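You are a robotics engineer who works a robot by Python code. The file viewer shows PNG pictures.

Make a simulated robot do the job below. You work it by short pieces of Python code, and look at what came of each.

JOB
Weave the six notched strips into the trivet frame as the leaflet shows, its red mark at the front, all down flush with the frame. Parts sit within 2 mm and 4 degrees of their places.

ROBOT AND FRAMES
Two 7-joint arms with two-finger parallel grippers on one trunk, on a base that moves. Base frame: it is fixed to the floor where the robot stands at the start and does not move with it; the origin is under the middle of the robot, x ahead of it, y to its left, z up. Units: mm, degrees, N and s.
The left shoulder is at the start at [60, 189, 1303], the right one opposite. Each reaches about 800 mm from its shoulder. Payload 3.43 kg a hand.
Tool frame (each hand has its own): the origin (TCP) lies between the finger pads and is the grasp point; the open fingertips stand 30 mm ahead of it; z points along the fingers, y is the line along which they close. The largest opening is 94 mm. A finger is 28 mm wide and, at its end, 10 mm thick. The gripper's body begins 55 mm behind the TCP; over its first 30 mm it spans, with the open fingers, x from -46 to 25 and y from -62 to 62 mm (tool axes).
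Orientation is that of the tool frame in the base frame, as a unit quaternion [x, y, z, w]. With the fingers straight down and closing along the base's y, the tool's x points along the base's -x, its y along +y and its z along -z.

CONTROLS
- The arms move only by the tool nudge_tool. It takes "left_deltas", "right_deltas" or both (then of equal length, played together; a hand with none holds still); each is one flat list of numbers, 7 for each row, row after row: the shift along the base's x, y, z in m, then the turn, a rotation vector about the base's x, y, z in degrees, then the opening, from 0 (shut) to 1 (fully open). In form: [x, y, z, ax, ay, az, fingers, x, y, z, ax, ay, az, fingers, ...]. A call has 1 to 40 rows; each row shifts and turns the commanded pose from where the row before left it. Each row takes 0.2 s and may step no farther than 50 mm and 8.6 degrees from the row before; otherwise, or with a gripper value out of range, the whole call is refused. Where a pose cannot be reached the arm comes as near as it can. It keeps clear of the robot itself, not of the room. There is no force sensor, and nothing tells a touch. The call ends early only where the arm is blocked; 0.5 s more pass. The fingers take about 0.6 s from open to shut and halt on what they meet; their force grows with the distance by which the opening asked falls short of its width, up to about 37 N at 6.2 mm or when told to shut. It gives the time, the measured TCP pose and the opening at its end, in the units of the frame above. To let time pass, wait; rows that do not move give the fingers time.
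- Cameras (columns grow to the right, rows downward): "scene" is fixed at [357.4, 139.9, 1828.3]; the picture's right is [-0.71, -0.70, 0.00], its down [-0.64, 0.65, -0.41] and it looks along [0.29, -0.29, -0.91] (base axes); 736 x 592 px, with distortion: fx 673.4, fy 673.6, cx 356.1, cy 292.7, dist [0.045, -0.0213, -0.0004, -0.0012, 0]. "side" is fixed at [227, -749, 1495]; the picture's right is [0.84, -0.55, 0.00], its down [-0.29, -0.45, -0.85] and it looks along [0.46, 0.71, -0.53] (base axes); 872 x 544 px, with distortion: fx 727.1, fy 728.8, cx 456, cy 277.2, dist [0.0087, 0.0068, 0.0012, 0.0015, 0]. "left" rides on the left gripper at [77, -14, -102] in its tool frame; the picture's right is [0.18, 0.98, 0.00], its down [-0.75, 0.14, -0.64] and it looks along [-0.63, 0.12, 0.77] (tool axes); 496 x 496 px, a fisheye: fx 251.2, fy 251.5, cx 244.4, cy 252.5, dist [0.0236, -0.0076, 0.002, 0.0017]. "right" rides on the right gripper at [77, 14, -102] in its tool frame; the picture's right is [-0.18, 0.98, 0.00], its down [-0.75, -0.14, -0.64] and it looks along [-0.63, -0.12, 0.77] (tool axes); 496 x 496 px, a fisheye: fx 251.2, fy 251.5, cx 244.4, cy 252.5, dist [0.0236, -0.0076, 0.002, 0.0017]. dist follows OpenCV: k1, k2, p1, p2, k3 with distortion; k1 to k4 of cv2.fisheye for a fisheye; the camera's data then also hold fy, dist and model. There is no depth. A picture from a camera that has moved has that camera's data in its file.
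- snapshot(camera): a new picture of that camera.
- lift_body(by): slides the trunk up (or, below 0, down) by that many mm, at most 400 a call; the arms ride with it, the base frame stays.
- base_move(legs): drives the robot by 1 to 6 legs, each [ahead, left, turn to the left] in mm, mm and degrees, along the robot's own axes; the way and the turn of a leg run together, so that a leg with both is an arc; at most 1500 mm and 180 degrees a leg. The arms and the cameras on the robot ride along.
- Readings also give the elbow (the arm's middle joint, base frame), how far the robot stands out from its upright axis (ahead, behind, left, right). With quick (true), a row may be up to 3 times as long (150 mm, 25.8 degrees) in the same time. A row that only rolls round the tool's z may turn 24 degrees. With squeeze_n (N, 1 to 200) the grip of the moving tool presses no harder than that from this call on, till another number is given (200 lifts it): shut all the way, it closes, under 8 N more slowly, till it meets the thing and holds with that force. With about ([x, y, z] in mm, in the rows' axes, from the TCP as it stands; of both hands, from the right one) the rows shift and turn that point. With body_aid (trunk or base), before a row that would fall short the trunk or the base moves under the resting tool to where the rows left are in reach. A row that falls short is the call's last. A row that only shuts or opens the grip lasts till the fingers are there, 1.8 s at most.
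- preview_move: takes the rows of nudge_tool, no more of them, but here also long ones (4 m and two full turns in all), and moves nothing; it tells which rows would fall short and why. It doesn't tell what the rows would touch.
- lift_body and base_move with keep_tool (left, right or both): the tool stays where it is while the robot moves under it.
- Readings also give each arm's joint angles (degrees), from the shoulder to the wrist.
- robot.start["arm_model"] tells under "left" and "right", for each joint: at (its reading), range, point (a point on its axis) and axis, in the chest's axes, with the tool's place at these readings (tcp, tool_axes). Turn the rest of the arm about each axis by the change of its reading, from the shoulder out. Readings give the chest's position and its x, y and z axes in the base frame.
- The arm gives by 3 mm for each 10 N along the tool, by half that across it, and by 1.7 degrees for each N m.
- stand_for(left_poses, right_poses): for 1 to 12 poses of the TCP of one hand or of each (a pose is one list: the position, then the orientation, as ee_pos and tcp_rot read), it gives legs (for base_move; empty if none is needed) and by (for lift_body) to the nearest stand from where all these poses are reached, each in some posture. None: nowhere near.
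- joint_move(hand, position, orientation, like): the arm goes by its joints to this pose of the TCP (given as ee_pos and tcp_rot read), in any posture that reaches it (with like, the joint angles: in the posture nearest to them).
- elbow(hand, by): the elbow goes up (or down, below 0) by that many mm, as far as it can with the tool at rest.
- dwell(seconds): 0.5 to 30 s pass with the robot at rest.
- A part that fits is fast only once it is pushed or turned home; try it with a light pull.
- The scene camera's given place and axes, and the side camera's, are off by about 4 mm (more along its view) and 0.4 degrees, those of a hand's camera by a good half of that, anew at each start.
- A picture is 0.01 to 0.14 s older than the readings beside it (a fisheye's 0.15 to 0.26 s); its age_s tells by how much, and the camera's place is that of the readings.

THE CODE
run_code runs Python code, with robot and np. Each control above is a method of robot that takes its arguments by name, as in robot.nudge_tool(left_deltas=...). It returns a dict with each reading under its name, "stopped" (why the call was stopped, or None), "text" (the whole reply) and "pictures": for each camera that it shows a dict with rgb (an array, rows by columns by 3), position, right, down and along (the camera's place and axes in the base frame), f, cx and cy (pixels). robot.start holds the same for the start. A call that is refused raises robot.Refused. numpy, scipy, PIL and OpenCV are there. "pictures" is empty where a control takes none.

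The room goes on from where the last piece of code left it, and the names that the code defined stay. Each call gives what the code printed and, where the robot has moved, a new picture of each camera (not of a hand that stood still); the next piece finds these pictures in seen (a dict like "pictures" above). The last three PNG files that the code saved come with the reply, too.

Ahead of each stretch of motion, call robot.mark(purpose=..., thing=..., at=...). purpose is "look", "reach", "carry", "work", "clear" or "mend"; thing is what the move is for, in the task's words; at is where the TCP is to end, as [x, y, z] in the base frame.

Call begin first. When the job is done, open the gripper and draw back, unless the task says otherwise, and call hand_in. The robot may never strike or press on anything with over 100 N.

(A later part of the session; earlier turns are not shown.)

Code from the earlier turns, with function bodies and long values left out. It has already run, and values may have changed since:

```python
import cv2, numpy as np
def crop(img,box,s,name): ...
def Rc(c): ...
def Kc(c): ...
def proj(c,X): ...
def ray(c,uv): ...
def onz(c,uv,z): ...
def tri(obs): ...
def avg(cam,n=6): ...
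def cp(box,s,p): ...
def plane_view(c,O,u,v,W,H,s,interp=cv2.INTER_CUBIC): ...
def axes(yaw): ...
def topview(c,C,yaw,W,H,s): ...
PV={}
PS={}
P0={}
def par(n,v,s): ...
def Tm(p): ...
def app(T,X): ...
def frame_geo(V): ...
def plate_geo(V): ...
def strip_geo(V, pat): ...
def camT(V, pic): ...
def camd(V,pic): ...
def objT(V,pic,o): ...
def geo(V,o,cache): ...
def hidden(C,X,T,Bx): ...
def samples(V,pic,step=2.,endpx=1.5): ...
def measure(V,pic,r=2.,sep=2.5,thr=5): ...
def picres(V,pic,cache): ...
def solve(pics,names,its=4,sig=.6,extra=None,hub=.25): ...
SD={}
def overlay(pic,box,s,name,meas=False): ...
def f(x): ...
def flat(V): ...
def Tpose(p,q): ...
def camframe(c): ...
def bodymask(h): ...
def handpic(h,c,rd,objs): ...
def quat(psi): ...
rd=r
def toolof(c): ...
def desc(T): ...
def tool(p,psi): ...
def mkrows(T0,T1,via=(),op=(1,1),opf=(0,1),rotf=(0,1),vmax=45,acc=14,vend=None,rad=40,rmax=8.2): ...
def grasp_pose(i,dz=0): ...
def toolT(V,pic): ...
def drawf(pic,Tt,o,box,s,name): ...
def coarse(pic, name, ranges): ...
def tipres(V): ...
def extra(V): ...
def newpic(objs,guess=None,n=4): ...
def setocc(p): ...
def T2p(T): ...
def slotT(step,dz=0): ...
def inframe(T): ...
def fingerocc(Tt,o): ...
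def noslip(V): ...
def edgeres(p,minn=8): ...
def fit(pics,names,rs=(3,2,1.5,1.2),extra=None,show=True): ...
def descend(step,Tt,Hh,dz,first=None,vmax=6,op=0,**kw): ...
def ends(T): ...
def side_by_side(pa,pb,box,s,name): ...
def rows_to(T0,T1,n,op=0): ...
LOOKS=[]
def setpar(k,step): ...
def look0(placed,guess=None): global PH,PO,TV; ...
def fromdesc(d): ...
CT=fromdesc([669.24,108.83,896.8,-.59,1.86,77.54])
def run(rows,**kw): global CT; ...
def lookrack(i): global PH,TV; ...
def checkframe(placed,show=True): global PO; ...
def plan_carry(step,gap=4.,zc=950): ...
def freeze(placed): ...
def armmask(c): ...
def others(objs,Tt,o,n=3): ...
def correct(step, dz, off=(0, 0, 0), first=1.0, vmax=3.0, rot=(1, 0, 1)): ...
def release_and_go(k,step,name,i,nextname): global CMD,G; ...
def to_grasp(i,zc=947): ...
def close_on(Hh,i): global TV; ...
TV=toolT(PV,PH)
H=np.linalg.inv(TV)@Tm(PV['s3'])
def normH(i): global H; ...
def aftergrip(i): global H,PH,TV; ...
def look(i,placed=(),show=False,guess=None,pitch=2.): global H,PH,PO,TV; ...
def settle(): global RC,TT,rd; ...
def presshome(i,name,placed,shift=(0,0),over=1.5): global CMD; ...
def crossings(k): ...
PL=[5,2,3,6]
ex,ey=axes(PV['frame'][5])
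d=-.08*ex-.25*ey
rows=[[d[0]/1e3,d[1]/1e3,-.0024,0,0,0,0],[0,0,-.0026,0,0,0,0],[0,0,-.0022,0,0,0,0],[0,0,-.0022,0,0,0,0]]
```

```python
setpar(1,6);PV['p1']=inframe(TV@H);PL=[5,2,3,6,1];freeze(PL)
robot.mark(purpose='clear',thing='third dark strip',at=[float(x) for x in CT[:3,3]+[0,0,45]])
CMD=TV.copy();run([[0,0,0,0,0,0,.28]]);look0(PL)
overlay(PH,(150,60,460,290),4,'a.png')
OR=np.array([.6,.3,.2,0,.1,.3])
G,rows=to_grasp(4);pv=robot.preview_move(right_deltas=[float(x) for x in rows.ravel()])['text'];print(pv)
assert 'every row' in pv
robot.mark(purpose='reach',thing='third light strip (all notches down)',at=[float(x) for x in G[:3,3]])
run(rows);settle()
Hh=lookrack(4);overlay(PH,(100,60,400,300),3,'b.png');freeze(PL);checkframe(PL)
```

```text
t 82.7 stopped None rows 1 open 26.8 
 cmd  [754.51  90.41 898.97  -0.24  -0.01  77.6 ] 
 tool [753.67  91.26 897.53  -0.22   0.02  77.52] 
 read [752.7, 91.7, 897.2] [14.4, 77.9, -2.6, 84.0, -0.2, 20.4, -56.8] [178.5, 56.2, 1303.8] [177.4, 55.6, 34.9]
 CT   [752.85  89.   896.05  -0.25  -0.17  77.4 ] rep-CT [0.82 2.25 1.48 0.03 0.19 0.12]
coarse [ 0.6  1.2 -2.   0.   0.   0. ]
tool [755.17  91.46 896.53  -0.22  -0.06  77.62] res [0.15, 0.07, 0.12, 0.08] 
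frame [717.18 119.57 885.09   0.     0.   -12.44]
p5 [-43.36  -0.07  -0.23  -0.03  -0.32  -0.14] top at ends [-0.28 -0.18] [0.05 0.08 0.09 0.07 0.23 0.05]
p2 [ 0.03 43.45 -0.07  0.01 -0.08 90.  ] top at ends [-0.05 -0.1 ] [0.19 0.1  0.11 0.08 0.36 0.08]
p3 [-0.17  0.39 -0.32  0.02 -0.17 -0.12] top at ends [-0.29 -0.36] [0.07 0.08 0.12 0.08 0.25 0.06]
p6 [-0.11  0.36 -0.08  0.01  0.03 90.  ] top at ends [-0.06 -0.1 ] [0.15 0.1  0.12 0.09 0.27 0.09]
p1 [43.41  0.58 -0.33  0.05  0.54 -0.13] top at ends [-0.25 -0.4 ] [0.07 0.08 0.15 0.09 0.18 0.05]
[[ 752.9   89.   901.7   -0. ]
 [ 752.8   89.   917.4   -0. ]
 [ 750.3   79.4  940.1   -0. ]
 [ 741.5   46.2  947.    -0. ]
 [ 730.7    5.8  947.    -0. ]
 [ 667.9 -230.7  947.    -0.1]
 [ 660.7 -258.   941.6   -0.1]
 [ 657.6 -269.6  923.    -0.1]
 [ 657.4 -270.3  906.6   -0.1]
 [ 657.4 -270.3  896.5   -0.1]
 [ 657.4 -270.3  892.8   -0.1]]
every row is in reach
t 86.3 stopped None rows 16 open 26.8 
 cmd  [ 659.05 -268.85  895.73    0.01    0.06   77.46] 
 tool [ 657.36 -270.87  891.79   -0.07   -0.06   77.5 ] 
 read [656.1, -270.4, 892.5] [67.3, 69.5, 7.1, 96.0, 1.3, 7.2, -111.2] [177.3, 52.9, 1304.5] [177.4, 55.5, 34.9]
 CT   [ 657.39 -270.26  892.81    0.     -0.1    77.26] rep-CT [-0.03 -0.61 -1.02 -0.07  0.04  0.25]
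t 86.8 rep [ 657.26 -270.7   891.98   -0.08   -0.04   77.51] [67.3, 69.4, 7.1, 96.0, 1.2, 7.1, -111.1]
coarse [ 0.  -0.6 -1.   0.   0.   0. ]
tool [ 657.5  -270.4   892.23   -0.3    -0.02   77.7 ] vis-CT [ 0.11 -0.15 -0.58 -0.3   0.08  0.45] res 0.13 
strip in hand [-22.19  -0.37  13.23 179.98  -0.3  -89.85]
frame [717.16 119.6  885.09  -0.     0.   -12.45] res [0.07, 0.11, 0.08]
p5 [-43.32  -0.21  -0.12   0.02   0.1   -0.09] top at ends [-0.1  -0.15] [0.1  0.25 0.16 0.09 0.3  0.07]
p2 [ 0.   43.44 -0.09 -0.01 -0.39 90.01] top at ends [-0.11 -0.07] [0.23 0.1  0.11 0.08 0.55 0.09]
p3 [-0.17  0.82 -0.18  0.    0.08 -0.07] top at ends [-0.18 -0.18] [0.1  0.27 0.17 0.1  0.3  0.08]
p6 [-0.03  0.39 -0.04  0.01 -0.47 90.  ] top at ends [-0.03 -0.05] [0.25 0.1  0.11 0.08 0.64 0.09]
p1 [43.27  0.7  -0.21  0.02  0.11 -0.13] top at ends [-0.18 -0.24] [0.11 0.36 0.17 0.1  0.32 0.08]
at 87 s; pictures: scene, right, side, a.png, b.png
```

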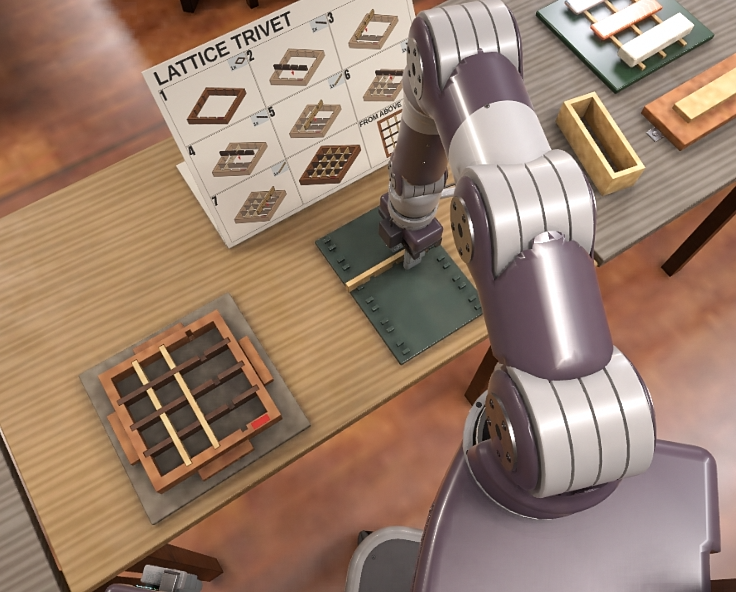

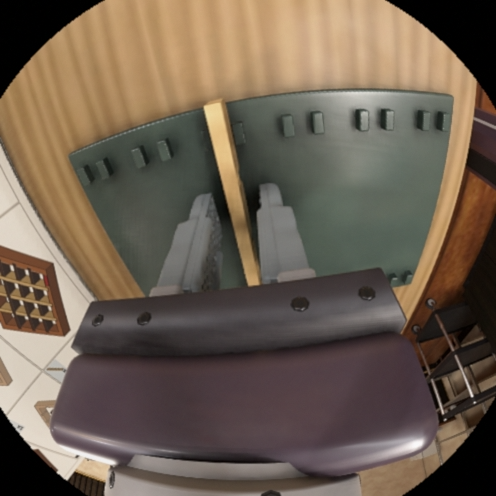

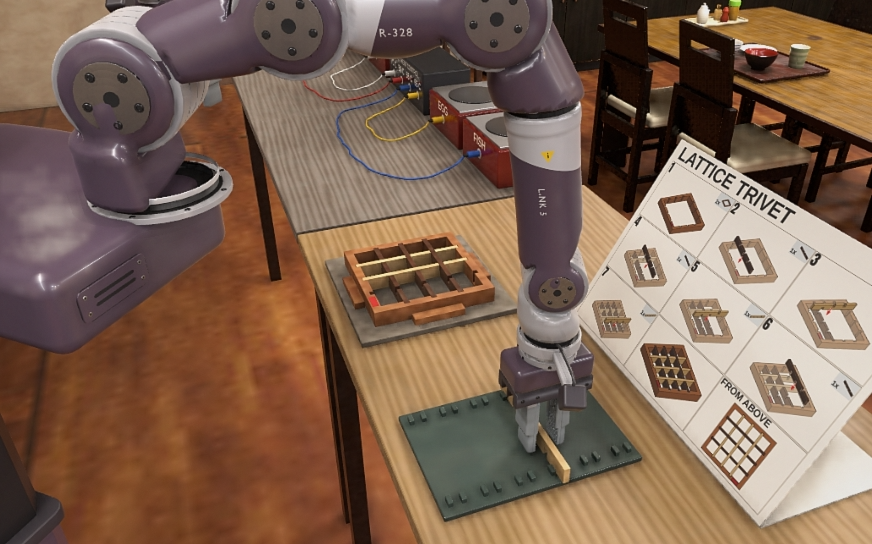

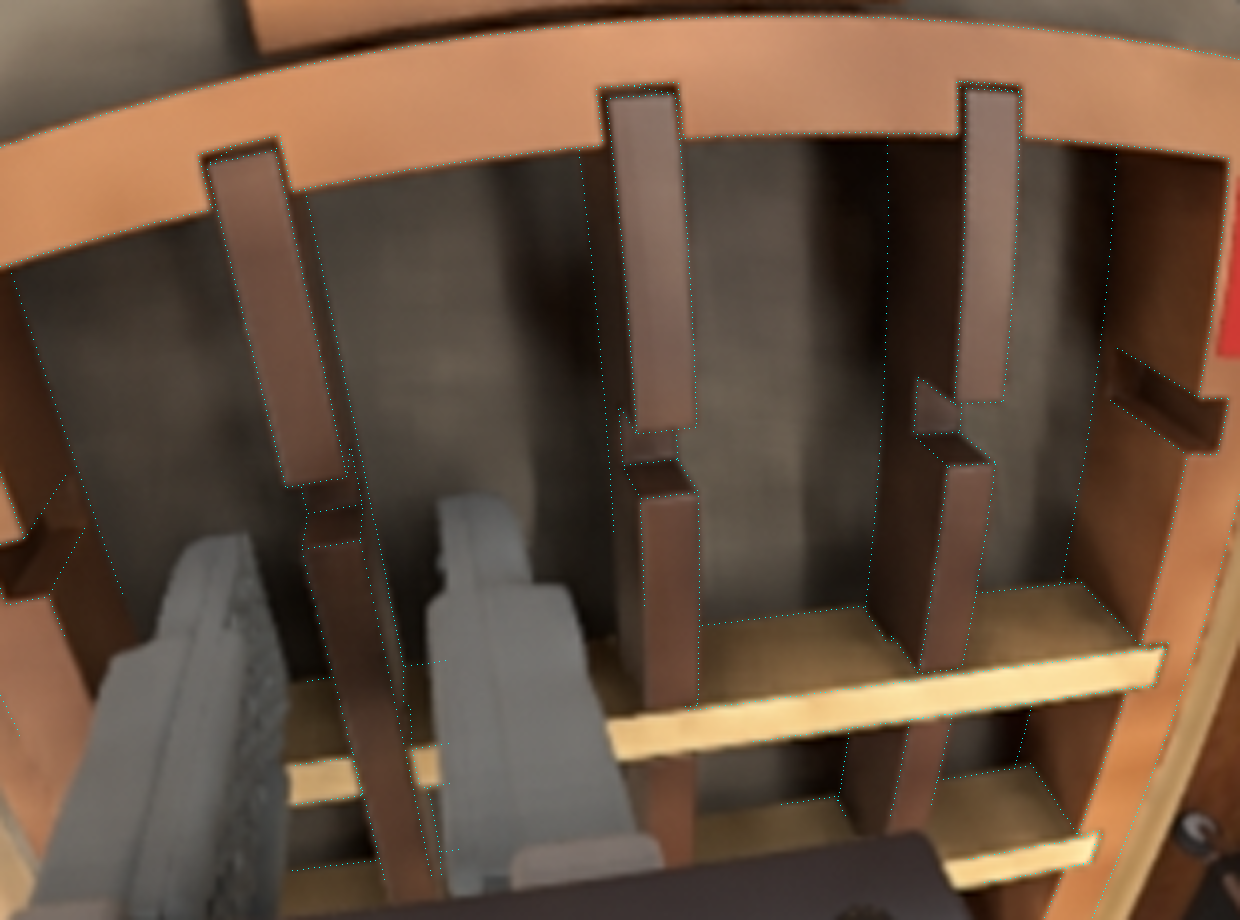

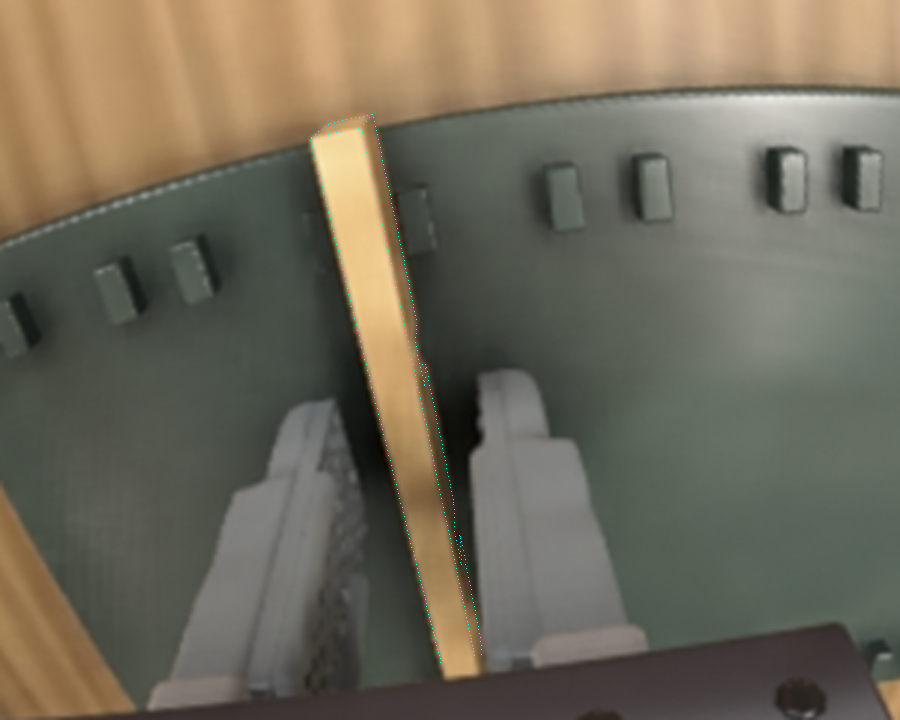

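```python
run([[0,0,0,0,0,0,0]]);H=Hh.copy();normH(4)
for n,y in(('p5',-.08),('p3',.39),('p1',.58)): PV[n][1]=y
freeze(PL)
for n in('p5','p3','p1'): PS[n][1]=.06
OF=np.array([.1,.5,.3,-.35,.25,.2])
Bv,rows=plan_carry(7,gap=3.5)
pv=robot.preview_move(right_deltas=[float(x) for x in rows.ravel()])['text'];print(pv)
assert rd['right_opening']>5 and 'every row' in pv
robot.mark(purpose='carry',thing='third light strip into the right slots of the frame',at=[float(x) for x in (slotT(7)@np.linalg.inv(H))[:3,3]])
run(rows);settle();look(4,PL,guess=Bv,pitch=.3);crossings(4)
overlay(PH,(10,40,380,310),3.3,'a.png');overlay(PO[0],(90,310,300,500),5,'b.png');overlay(PO[1],(330,200,510,335),6,'c.png')
```

```text
t 87.4 stopped None rows 1 open 6.7 
 cmd  [ 659.05 -268.85  895.73    0.01    0.06   77.46] 
 tool [ 657.04 -271.04  891.78   -0.     -0.05   77.51] 
 read [655.8, -270.6, 892.4] [67.4, 69.5, 7.1, 96.0, 1.1, 7.2, -111.0] [177.3, 53.0, 1304.5] [177.4, 55.5, 34.9]
 CT   [ 657.39 -270.26  892.81    0.     -0.1    77.26] rep-CT [-0.35 -0.79 -1.03 -0.    0.05  0.25]
[-22.19  -0.53  13.23 179.98  -0.25 -89.85]
[[ 657.4 -270.3  898.     0. ]
 [ 657.4 -270.3  912.4    0. ]
 [ 658.4 -265.5  935.     0.5]
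 [ 663.5 -241.1  949.1    8.4]
 [ 669.6 -212.2  950.    16.2]
 [ 675.7 -183.2  950.    24.1]
 [ 681.8 -154.2  950.    31.9]
 [ 687.9 -125.2  950.    39.8]
 [ 694.   -96.2  950.    47.6]
 [ 700.1  -67.1  950.    55.5]
 [ 706.2  -38.1  950.    63.4]
 [ 712.3   -9.1  950.    71.2]
 [ 718.4   19.6  950.    79. ]
 [ 723.6   44.3  949.4   85.7]
 [ 727.5   63.1  945.2   90.2]
 [ 729.3   71.7  934.9   90.2]
 [ 729.3   71.8  926.2   90.2]
 [ 729.3   71.8  923.    90.2]]
every row is in reach
t 91.4 stopped None rows 18 open 6.7 
 cmd  [730.99  73.16 925.93   0.11  -0.12 167.7 ] 
 tool [728.71  71.71 922.79   0.14   0.13 167.52] 
 read [729.3, 73.0, 922.5] [15.6, 67.0, 6.1, 90.6, -0.6, 16.3, -147.7] [179.6, 54.7, 1303.4] [177.4, 55.5, 34.9]
 CT   [729.34  71.76 923.01   0.1   -0.28 167.5 ] rep-CT [-0.63 -0.05 -0.23  0.04  0.41  0.02]
t 91.9 rep [728.56  71.59 922.92   0.15   0.11 167.52] [15.6, 67.0, 6.1, 90.6, -0.5, 16.3, -147.8]
coarse [ 0.6 -1.8 -1.   0.   0.   0. ]
tool [730.11  71.29 922.82   0.04  -0.02 167.7 ] in hand [-21.55  -0.53  13.49 179.83  -0.19 -89.82] res [0.15, 0.07, 0.11, 0.07] 
frame [717.17 119.58 885.09   0.     0.   -12.44]
p5 [-43.31  -0.09  -0.13   0.02   0.17  -0.08]
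p2 [-0.04 43.4  -0.09  0.02 -0.24 89.98]
p3 [-0.23  0.39 -0.1   0.01  0.06 -0.09]
p6 [ 0.02  0.37 -0.18  0.01 -0.15 89.97]
p1 [43.16  0.59 -0.09  0.06 -0.06 -0.14]
bottom corners (far, near) [[-86.44, -43.93, 2.52], [89.52, -44.03, 2.99]] pose [  1.48 -43.89  24.25  -0.15   0.23  89.96]
vis-CT [ 0.77 -0.47 -0.19 -0.07  0.26  0.2 ]
crossing with 5 offset x,y [ 1.85 -0.78] notch roof z 13.4
crossing with 3 offset x,y [ 1.81 -1.29] notch roof z 13.5
crossing with 1 offset x,y [ 1.49 -1.51] notch roof z 13.6
at 92 s; pictures: scene, right, side, a.png, b.png, c.png
```

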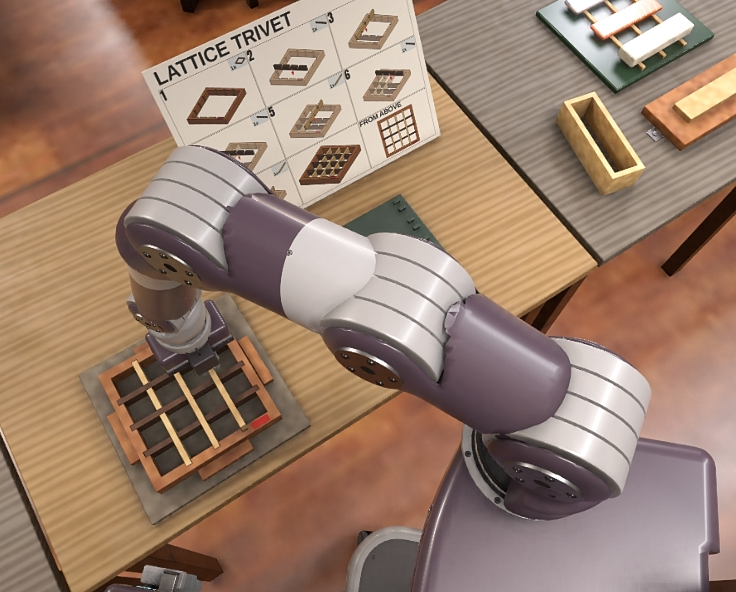

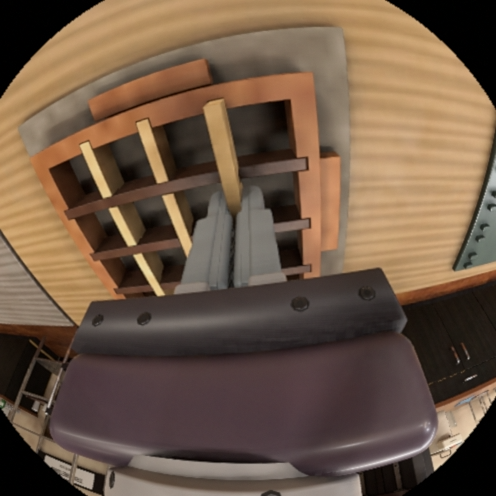

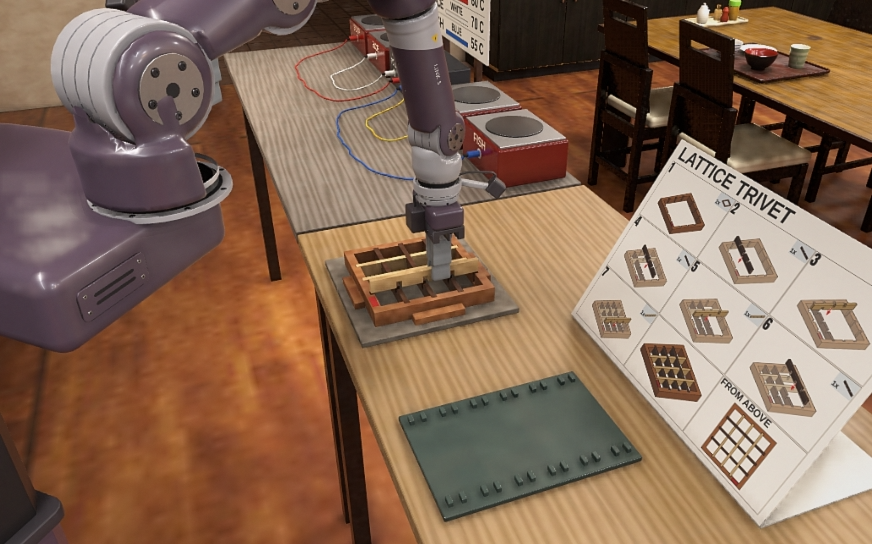

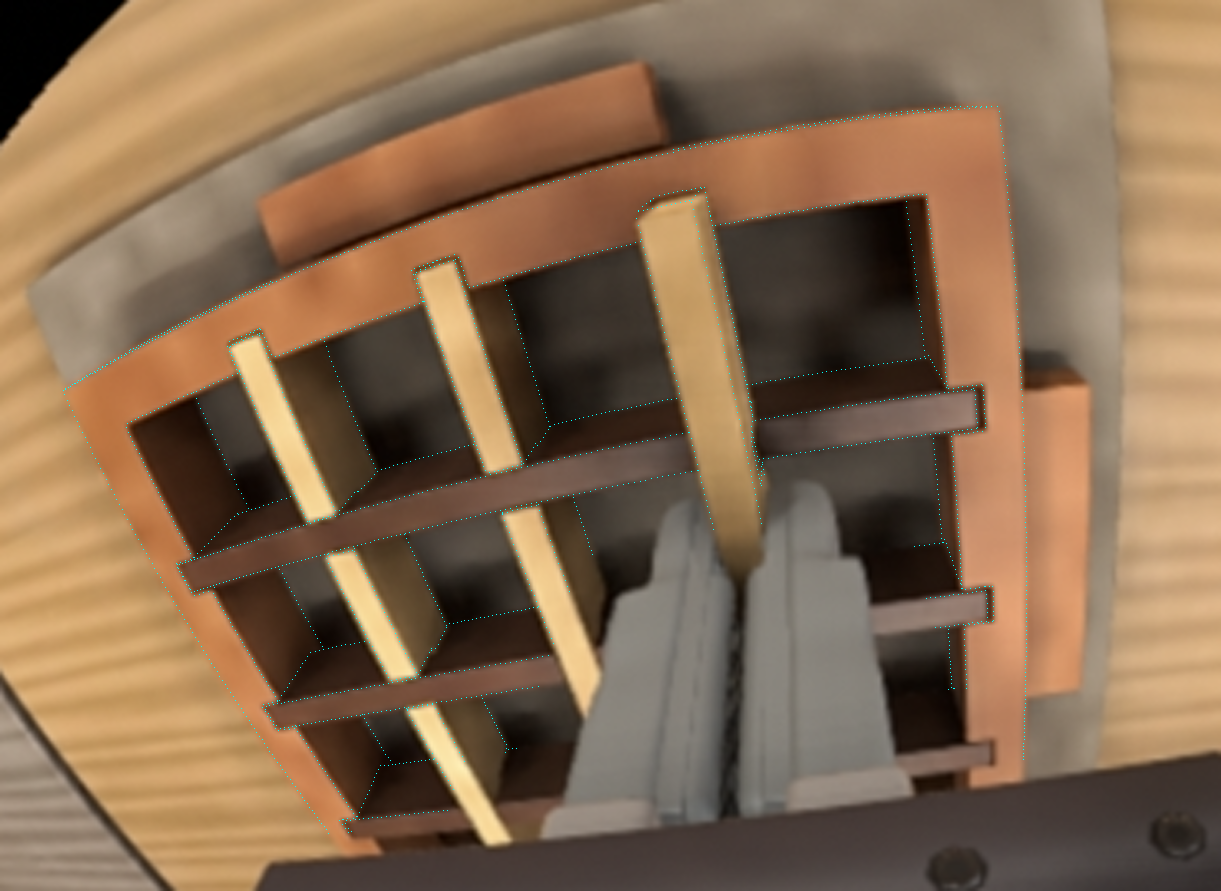

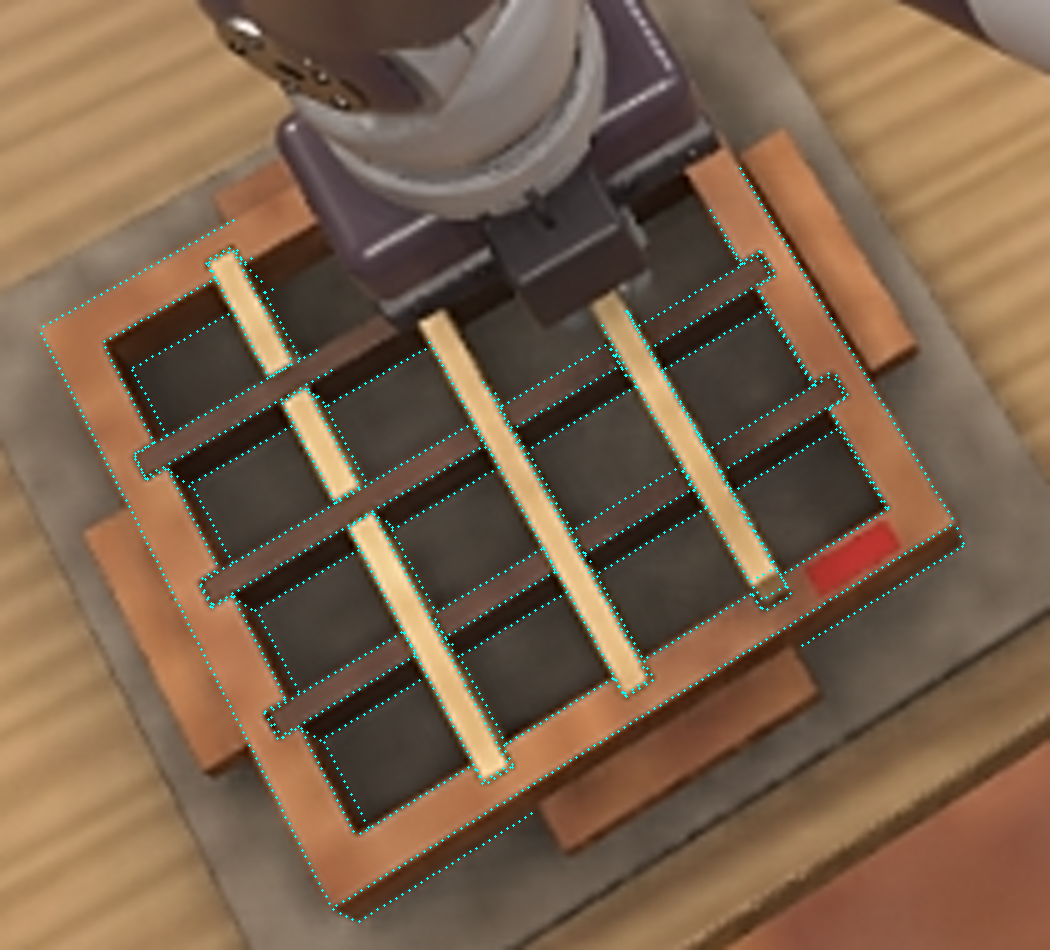

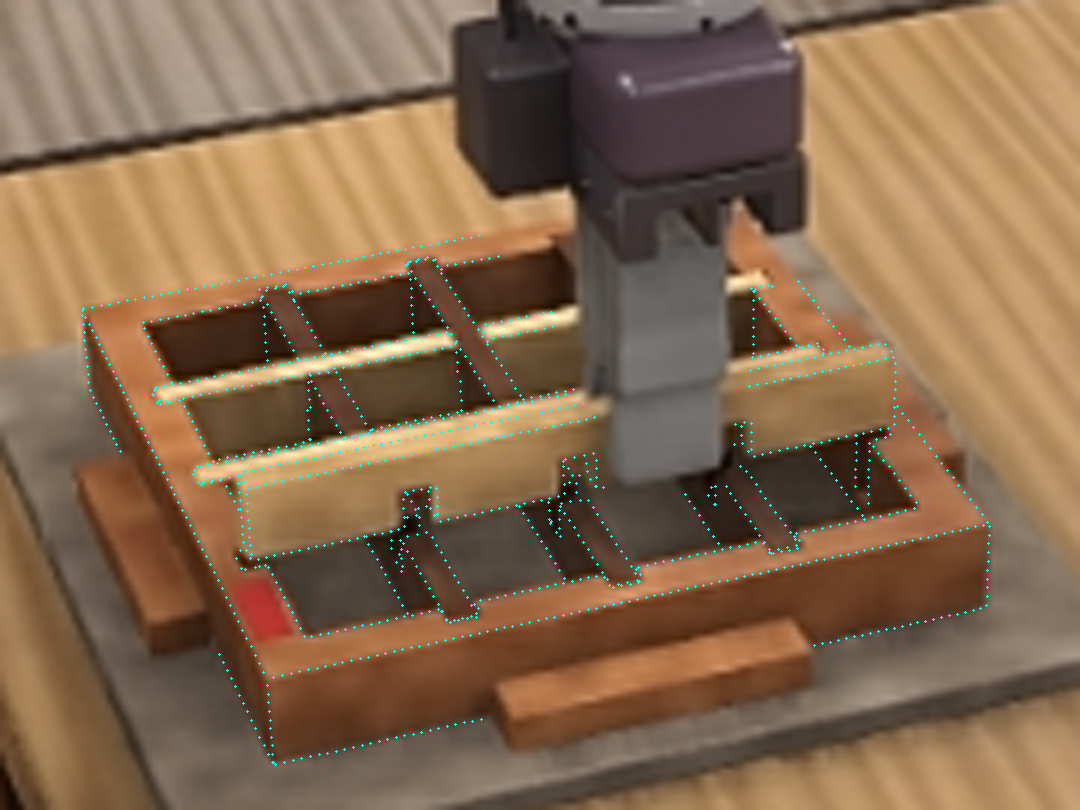

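```python
h0=PV['h4'].copy()
for pics,nm in(([PH],'hand'),([PO[0]],'scene'),([PO[1]],'side'),([PO[2]],'left'),([PH]+PO,'all')):
    for dx in(-1.,0):
        PV['h4']=h0.copy();PV['h4'][0]+=dx;P0['h4']=h0.copy();PS['h4']=np.array([3,.05,.05,.05,.05,.05])
        fit(pics,['h4'],rs=(1.5,1.2,1.2),show=False);print(nm,dx,PV['h4'][0].round(2),SD['h4'][0].round(2))
overlay(PO[1],(360,255,490,300),10,'a.png');overlay(PH,(190,85,250,135),14,'b.png')
```

```text
hand -1.0 -22.26 0.23
hand 0 -21.34 0.09
scene -1.0 -22.65 0.42
scene 0 -22.65 0.42
side -1.0 -22.65 0.88
side 0 -21.68 1.3
left -1.0 -22.08 1.1
left 0 -22.08 1.1
all -1.0 -22.36 0.22
all 0 -21.39 0.09
at 92 s; pictures: a.png, b.png
```

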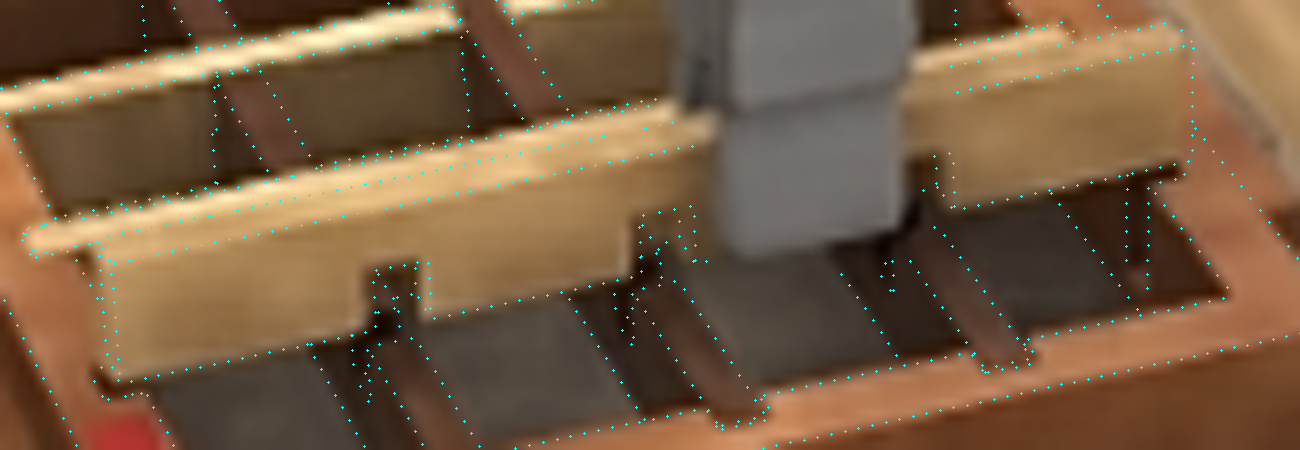

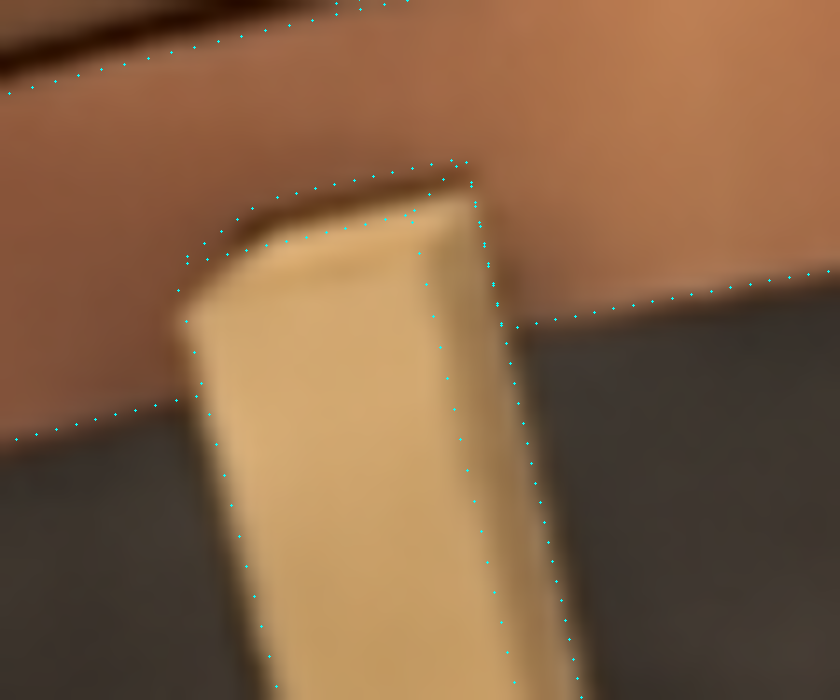

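```python
PV['h4']=h0.copy();PV['h4'][0]=-22.8;P0['h4']=PV['h4'].copy();PS['h4']=np.array([1,.1,.4,.3,.15,.1])
fit([PH]+PO,['h4',PH['n']],rs=(1.2,1.2,1.),show=True);TV=toolT(PV,PH);H=Tm(PV['h4']);ends(TV@H);crossings(4)
overlay(PO[1],(360,255,490,300),10,'a.png');overlay(PH,(190,85,250,135),14,'b.png')
ref=[l for l in LOOKS if l[0]['objs'][-1][1]==6][1];overlay(ref[0],(190,85,250,135),14,'c.png');print(ref[2],PV['h6'])
```

```text
res [('right', 1942, 0.151), ('scene', 1433, 0.071), ('side', 807, 0.115), ('left', 767, 0.07)]
h4 [-22.44  -0.55  13.54 179.79  -0.17 -89.81] +- [0.25 0.07 0.14 0.12 0.11 0.04]
n87 [ 1.53 -0.31 -0.07  0.14  0.08  0.19] +- [0.13 0.09 0.08 0.03 0.05 0.02]
bottom corners (far, near) [[-87.33, -43.89, 2.41], [88.63, -44.04, 3.05]] pose [  0.57 -43.88  24.23  -0.21   0.2   89.95]
crossing with 5 offset x,y [ 0.95 -0.76] notch roof z 13.3
crossing with 3 offset x,y [ 0.91 -1.27] notch roof z 13.5
crossing with 1 offset x,y [ 0.59 -1.51] notch roof z 13.6
[ -21.6    -0.58   13.77 -179.85   -0.09  -89.88] [ -21.4    -0.57   13.7  -179.85   -0.24  -89.9 ]
at 92 s; pictures: a.png, b.png, c.png
```

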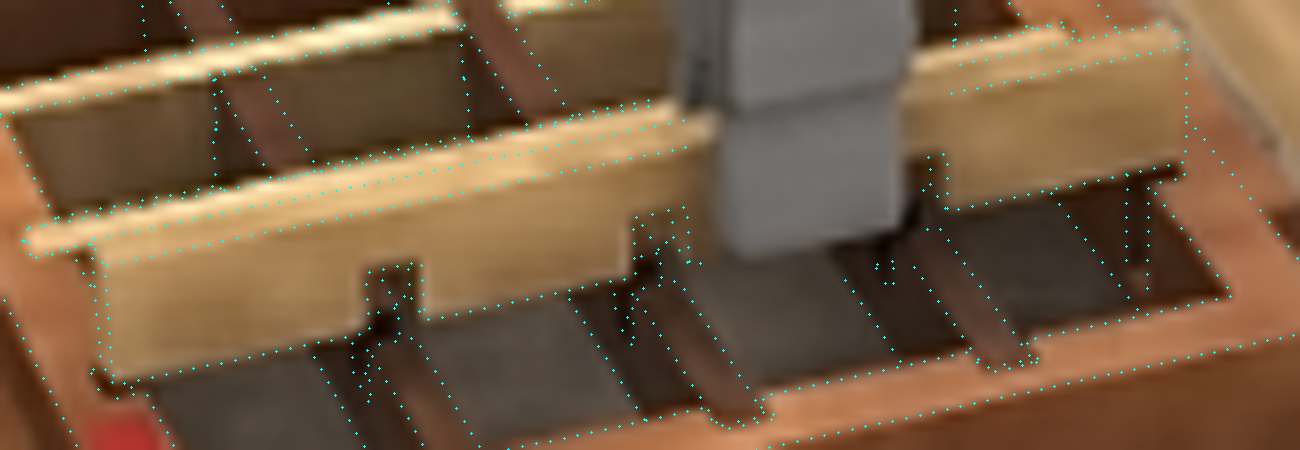

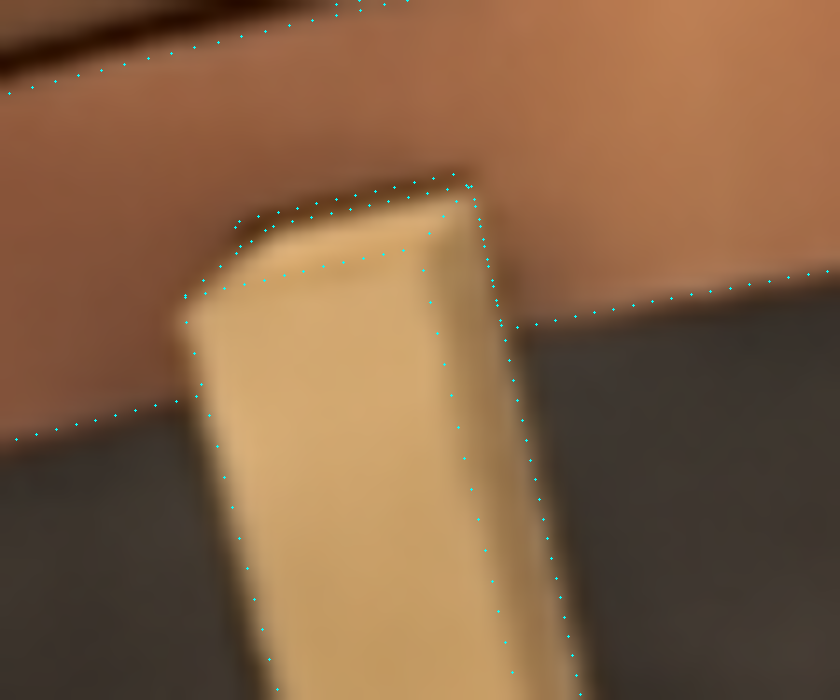

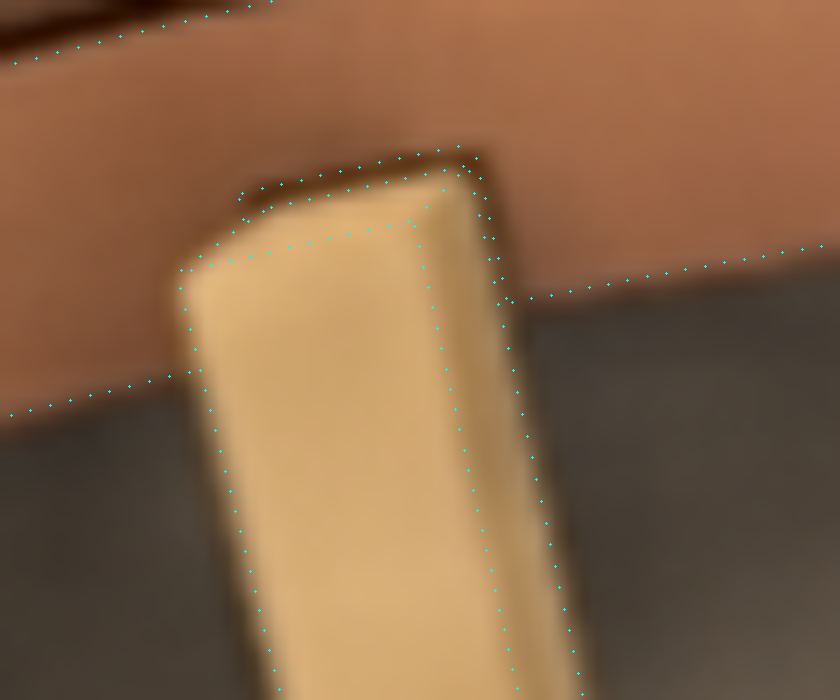

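```python
PV['h4'][0]=-22.62
def look4(pitch=2.,guess=None):
    global TV,H,PH,PO
    i=4;base=[('frame',)]+[('set',k,'p%d'%k) for k in PL]
    PH=newpic(base,CMD if guess is None else guess);hn='h4'
    g=np.arange(-2.4,2.5,.6);coarse(PH,PH['n'],[g,g,np.arange(-3,3.1,1.)]);setocc(PH)
    PH['objs']=base+[('held',i,hn,PH)]
    fit([PH],[PH['n']],rs=(3,2),show=False);setocc(PH)
    P0[hn]=PV[hn].copy();P0[hn][[0,1,4,5]]=[-22.62,-.53,-.22,-89.84];PS[hn]=np.array([.05,.12,.3 if pitch<1 else .6,pitch,.2,.1])
    PO=others(PH['objs'],toolT(PV,PH),7);pn=['p%d'%k for k in PL]
    fit([PH]+PO,[PH['n'],hn,PO[2]['n'],'frame']+pn,rs=(2.3,1.5,1.2,1.2),show=False)
    TV=toolT(PV,PH);H=Tm(PV[hn]);print('tool',desc(TV),'in hand',PV[hn],'res',[round(float(np.median(np.abs(picres(PV,p,{})))),2) for p in [PH]+PO],'\nframe',PV['frame'])
    ends(TV@H);print('vis-CT',desc(TV)-desc(CT));crossings(4)
ex,ey=axes(PV['frame'][5]);d=-.5*ex+.9*ey
rows=[[d[0]/1e3,d[1]/1e3,-.0013,0,0,.08,0]]
CMD=TV.copy();run(rows);settle();look4(.2)
```

```text
t 92.6 stopped None rows 1 open 6.7 
 cmd  [729.79  72.27 921.56   0.04  -0.01 167.78] 
 tool [728.75  72.27 921.85   0.13   0.16 167.55] 
 read [727.5, 72.4, 921.7] [15.5, 67.1, 6.1, 90.5, -0.5, 16.2, -147.7] [179.6, 55.0, 1303.4] [177.4, 55.5, 34.9]
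 CT   [729.04  72.75 921.71   0.1   -0.28 167.58] rep-CT [-0.29 -0.48  0.14  0.03  0.44 -0.03]
t 93.1 rep [728.71  72.08 921.77   0.14   0.14 167.53] [15.5, 67.1, 6.1, 90.5, -0.5, 16.3, -147.7]
coarse [ 0.  -0.6  1.   0.   0.   0. ]
tool [729.84  71.94 922.24   0.08   0.02 167.71] in hand [-22.62  -0.53  13.52 179.86  -0.18 -89.76] res [0.14, 0.07, 0.12, 0.07] 
frame [717.18 119.58 885.09   0.     0.   -12.45]
bottom corners (far, near) [[-87.9, -43.31, 1.88], [88.06, -43.57, 2.37]] pose [  0.02 -43.34  23.63  -0.16   0.27  89.91]
vis-CT [ 0.8  -0.8   0.53 -0.02  0.29  0.13]
crossing with 5 offset x,y [ 0.39 -0.19] notch roof z 12.8
crossing with 3 offset x,y [ 0.37 -0.75] notch roof z 12.9
crossing with 1 offset x,y [ 0.03 -1.04] notch roof z 13.0
at 93 s; pictures: scene, side
```

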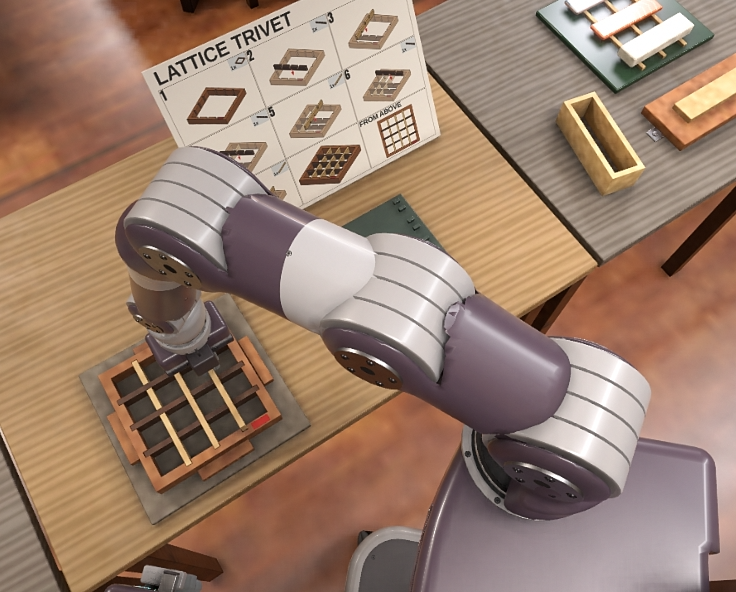

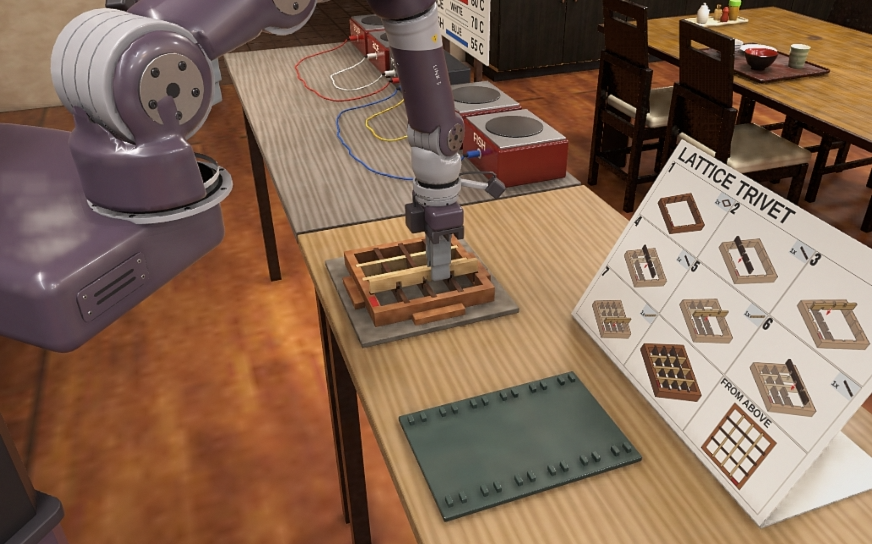

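```python
d=-.08*ex+.5*ey
rows=[[d[0]/1e3,d[1]/1e3,-.0009,0,0,.16,0]]
CMD=TV.copy();run(rows);settle();look4(.2)
```

```text
t 93.5 stopped None rows 1 open 6.7 
 cmd  [729.87  72.45 921.34   0.08   0.02 167.87] 
 tool [729.23  74.41 921.42   0.18  -0.05 167.99] 
 read [728.7, 73.9, 921.6] [15.3, 67.4, 6.0, 90.2, -0.5, 16.4, -148.0] [179.5, 54.8, 1303.4] [177.4, 55.5, 34.9]
 CT   [729.07  73.25 920.81   0.1   -0.28 167.74] rep-CT [0.16 1.16 0.61 0.08 0.23 0.25]
t 94.0 rep [729.19  74.39 921.39   0.15  -0.03 167.97] [15.3, 67.4, 6.0, 90.3, -0.4, 16.4, -148.1]
coarse [-0.6  0.6  0.   0.   0.   0. ]
tool [729.65  73.48 921.13   0.07  -0.06 168.22] in hand [-22.61  -0.42  13.53 179.89  -0.19 -89.79] res [0.15, 0.07, 0.12, 0.07] 
frame [717.17 119.56 885.09   0.     0.   -12.46]
bottom corners (far, near) [[-88.46, -42.98, 0.95], [87.49, -41.57, 1.12]] pose [ -0.51 -42.17  22.54  -0.06   0.27  90.46]
vis-CT [ 0.58  0.22  0.32 -0.03  0.22  0.48]
crossing with 5 offset x,y [-0.16  0.56] notch roof z 11.7
crossing with 3 offset x,y [-0.18  0.42] notch roof z 11.8
crossing with 1 offset x,y [-0.52  0.58] notch roof z 11.8
at 94 s; pictures: scene, side
```

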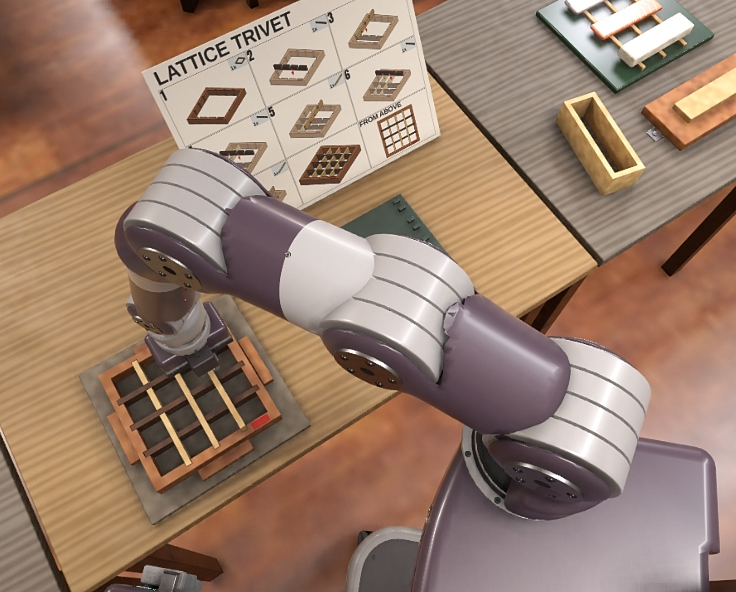

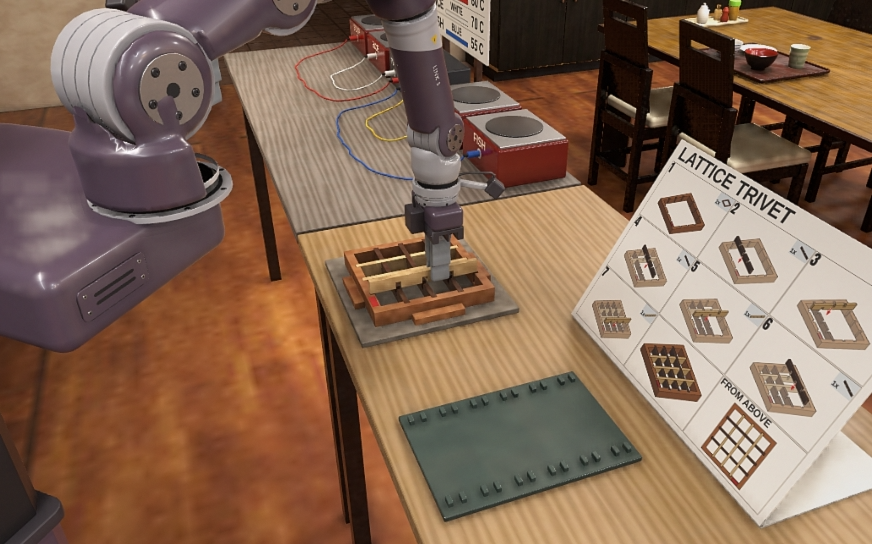

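```python
d=.3*ex-.35*ey
rows=[[d[0]/1e3,d[1]/1e3,0,0,0,-.2,0]]
CMD=TV.copy();run(rows);settle();look4(.2)
```

```text
t 94.3 stopped None rows 1 open 6.7 
 cmd  [729.87  73.07 921.13   0.07  -0.06 168.02] 
 tool [729.19  74.49 921.41   0.15  -0.03 167.97] 
 read [728.7, 74.0, 921.6] [15.3, 67.4, 6.0, 90.2, -0.5, 16.4, -148.1] [179.6, 54.9, 1303.4] [177.4, 55.5, 34.9]
 CT   [729.29  72.85 920.81   0.1   -0.28 167.54] rep-CT [-0.1   1.64  0.59  0.05  0.25  0.43]
t 94.8 rep [729.19  74.4  921.39   0.15  -0.03 167.96] [15.3, 67.4, 6.0, 90.2, -0.5, 16.4, -148.1]
coarse [-0.6  0.   0.   0.   0.   0. ]
tool [729.63  73.48 921.12   0.07  -0.06 168.2 ] in hand [-22.61  -0.42  13.53 179.89  -0.2  -89.79] res [0.16, 0.07, 0.12, 0.06] 
frame [717.17 119.56 885.09   0.     0.   -12.46]
bottom corners (far, near) [[-88.49, -42.95, 0.94], [87.47, -41.58, 1.1]] pose [ -0.53 -42.16  22.52  -0.05   0.27  90.45]
vis-CT [ 0.34  0.63  0.31 -0.03  0.22  0.66]
crossing with 5 offset x,y [-0.18  0.58] notch roof z 11.7
crossing with 3 offset x,y [-0.21  0.43] notch roof z 11.8
crossing with 1 offset x,y [-0.55  0.57] notch roof z 11.8
at 95 s; pictures: scene, side
```

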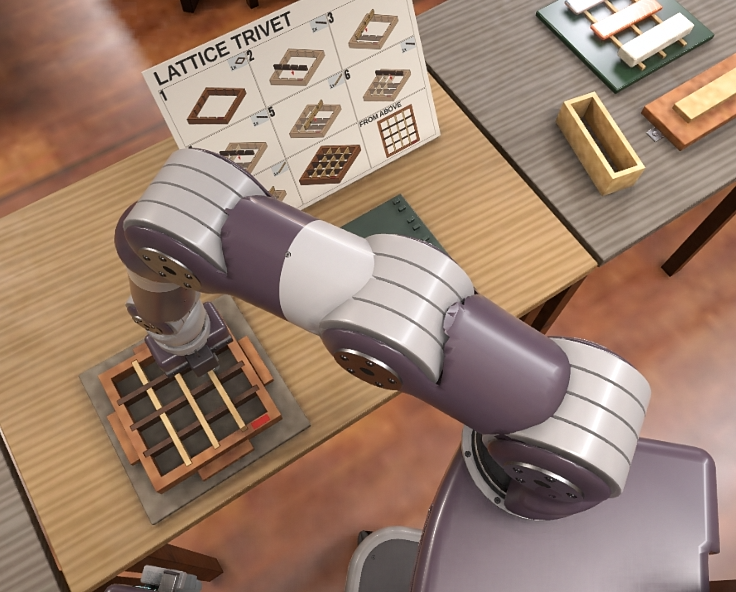

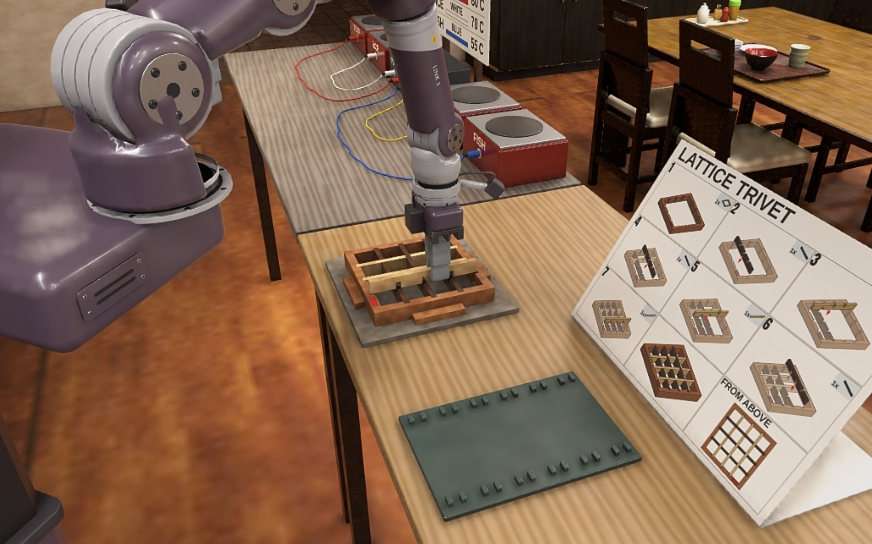

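```python
d=.1*ex-.3*ey
rows=[[d[0]/1e3,d[1]/1e3,-.0004,0,0,-.12,0]]
CMD=TV.copy();run(rows);settle();look4(.2)
```

```text
t 95.5 stopped None rows 1 open 6.7 
 cmd  [729.66  73.17 920.72   0.07  -0.06 168.08] 
 tool [728.93  72.87 920.93   0.19  -0.13 167.72] 
 read [728.9, 74.4, 920.8] [15.5, 67.5, 6.0, 90.1, -0.3, 16.5, -147.8] [179.6, 54.8, 1303.4] [177.4, 55.5, 34.9]
 CT   [729.32  72.53 920.41   0.1   -0.28 167.42] rep-CT [-0.39  0.33  0.52  0.08  0.15  0.3 ]
t 96.0 rep [728.57  72.87 920.59   0.18  -0.1  167.72] [15.5, 67.5, 6.1, 90.2, -0.4, 16.4, -147.8]
coarse [ 0.  -0.6  0.   0.   0.   0. ]
tool [729.73  72.61 920.9    0.18  -0.12 167.73] in hand [-22.61  -0.56  13.57 179.81  -0.18 -89.82] res [0.15, 0.07, 0.14, 0.07] 
frame [717.17 119.56 885.09   0.     0.   -12.44]
bottom corners (far, near) [[-88.21, -42.83, 0.68], [87.74, -42.84, 0.89]] pose [ -0.26 -42.7   22.29  -0.07   0.36  89.99]
vis-CT [0.41 0.07 0.48 0.08 0.16 0.31]
crossing with 5 offset x,y [0.09 0.37] notch roof z 11.5
crossing with 3 offset x,y [ 0.09 -0.12] notch roof z 11.5
crossing with 1 offset x,y [-0.26 -0.31] notch roof z 11.6
at 96 s; pictures: scene, side
```

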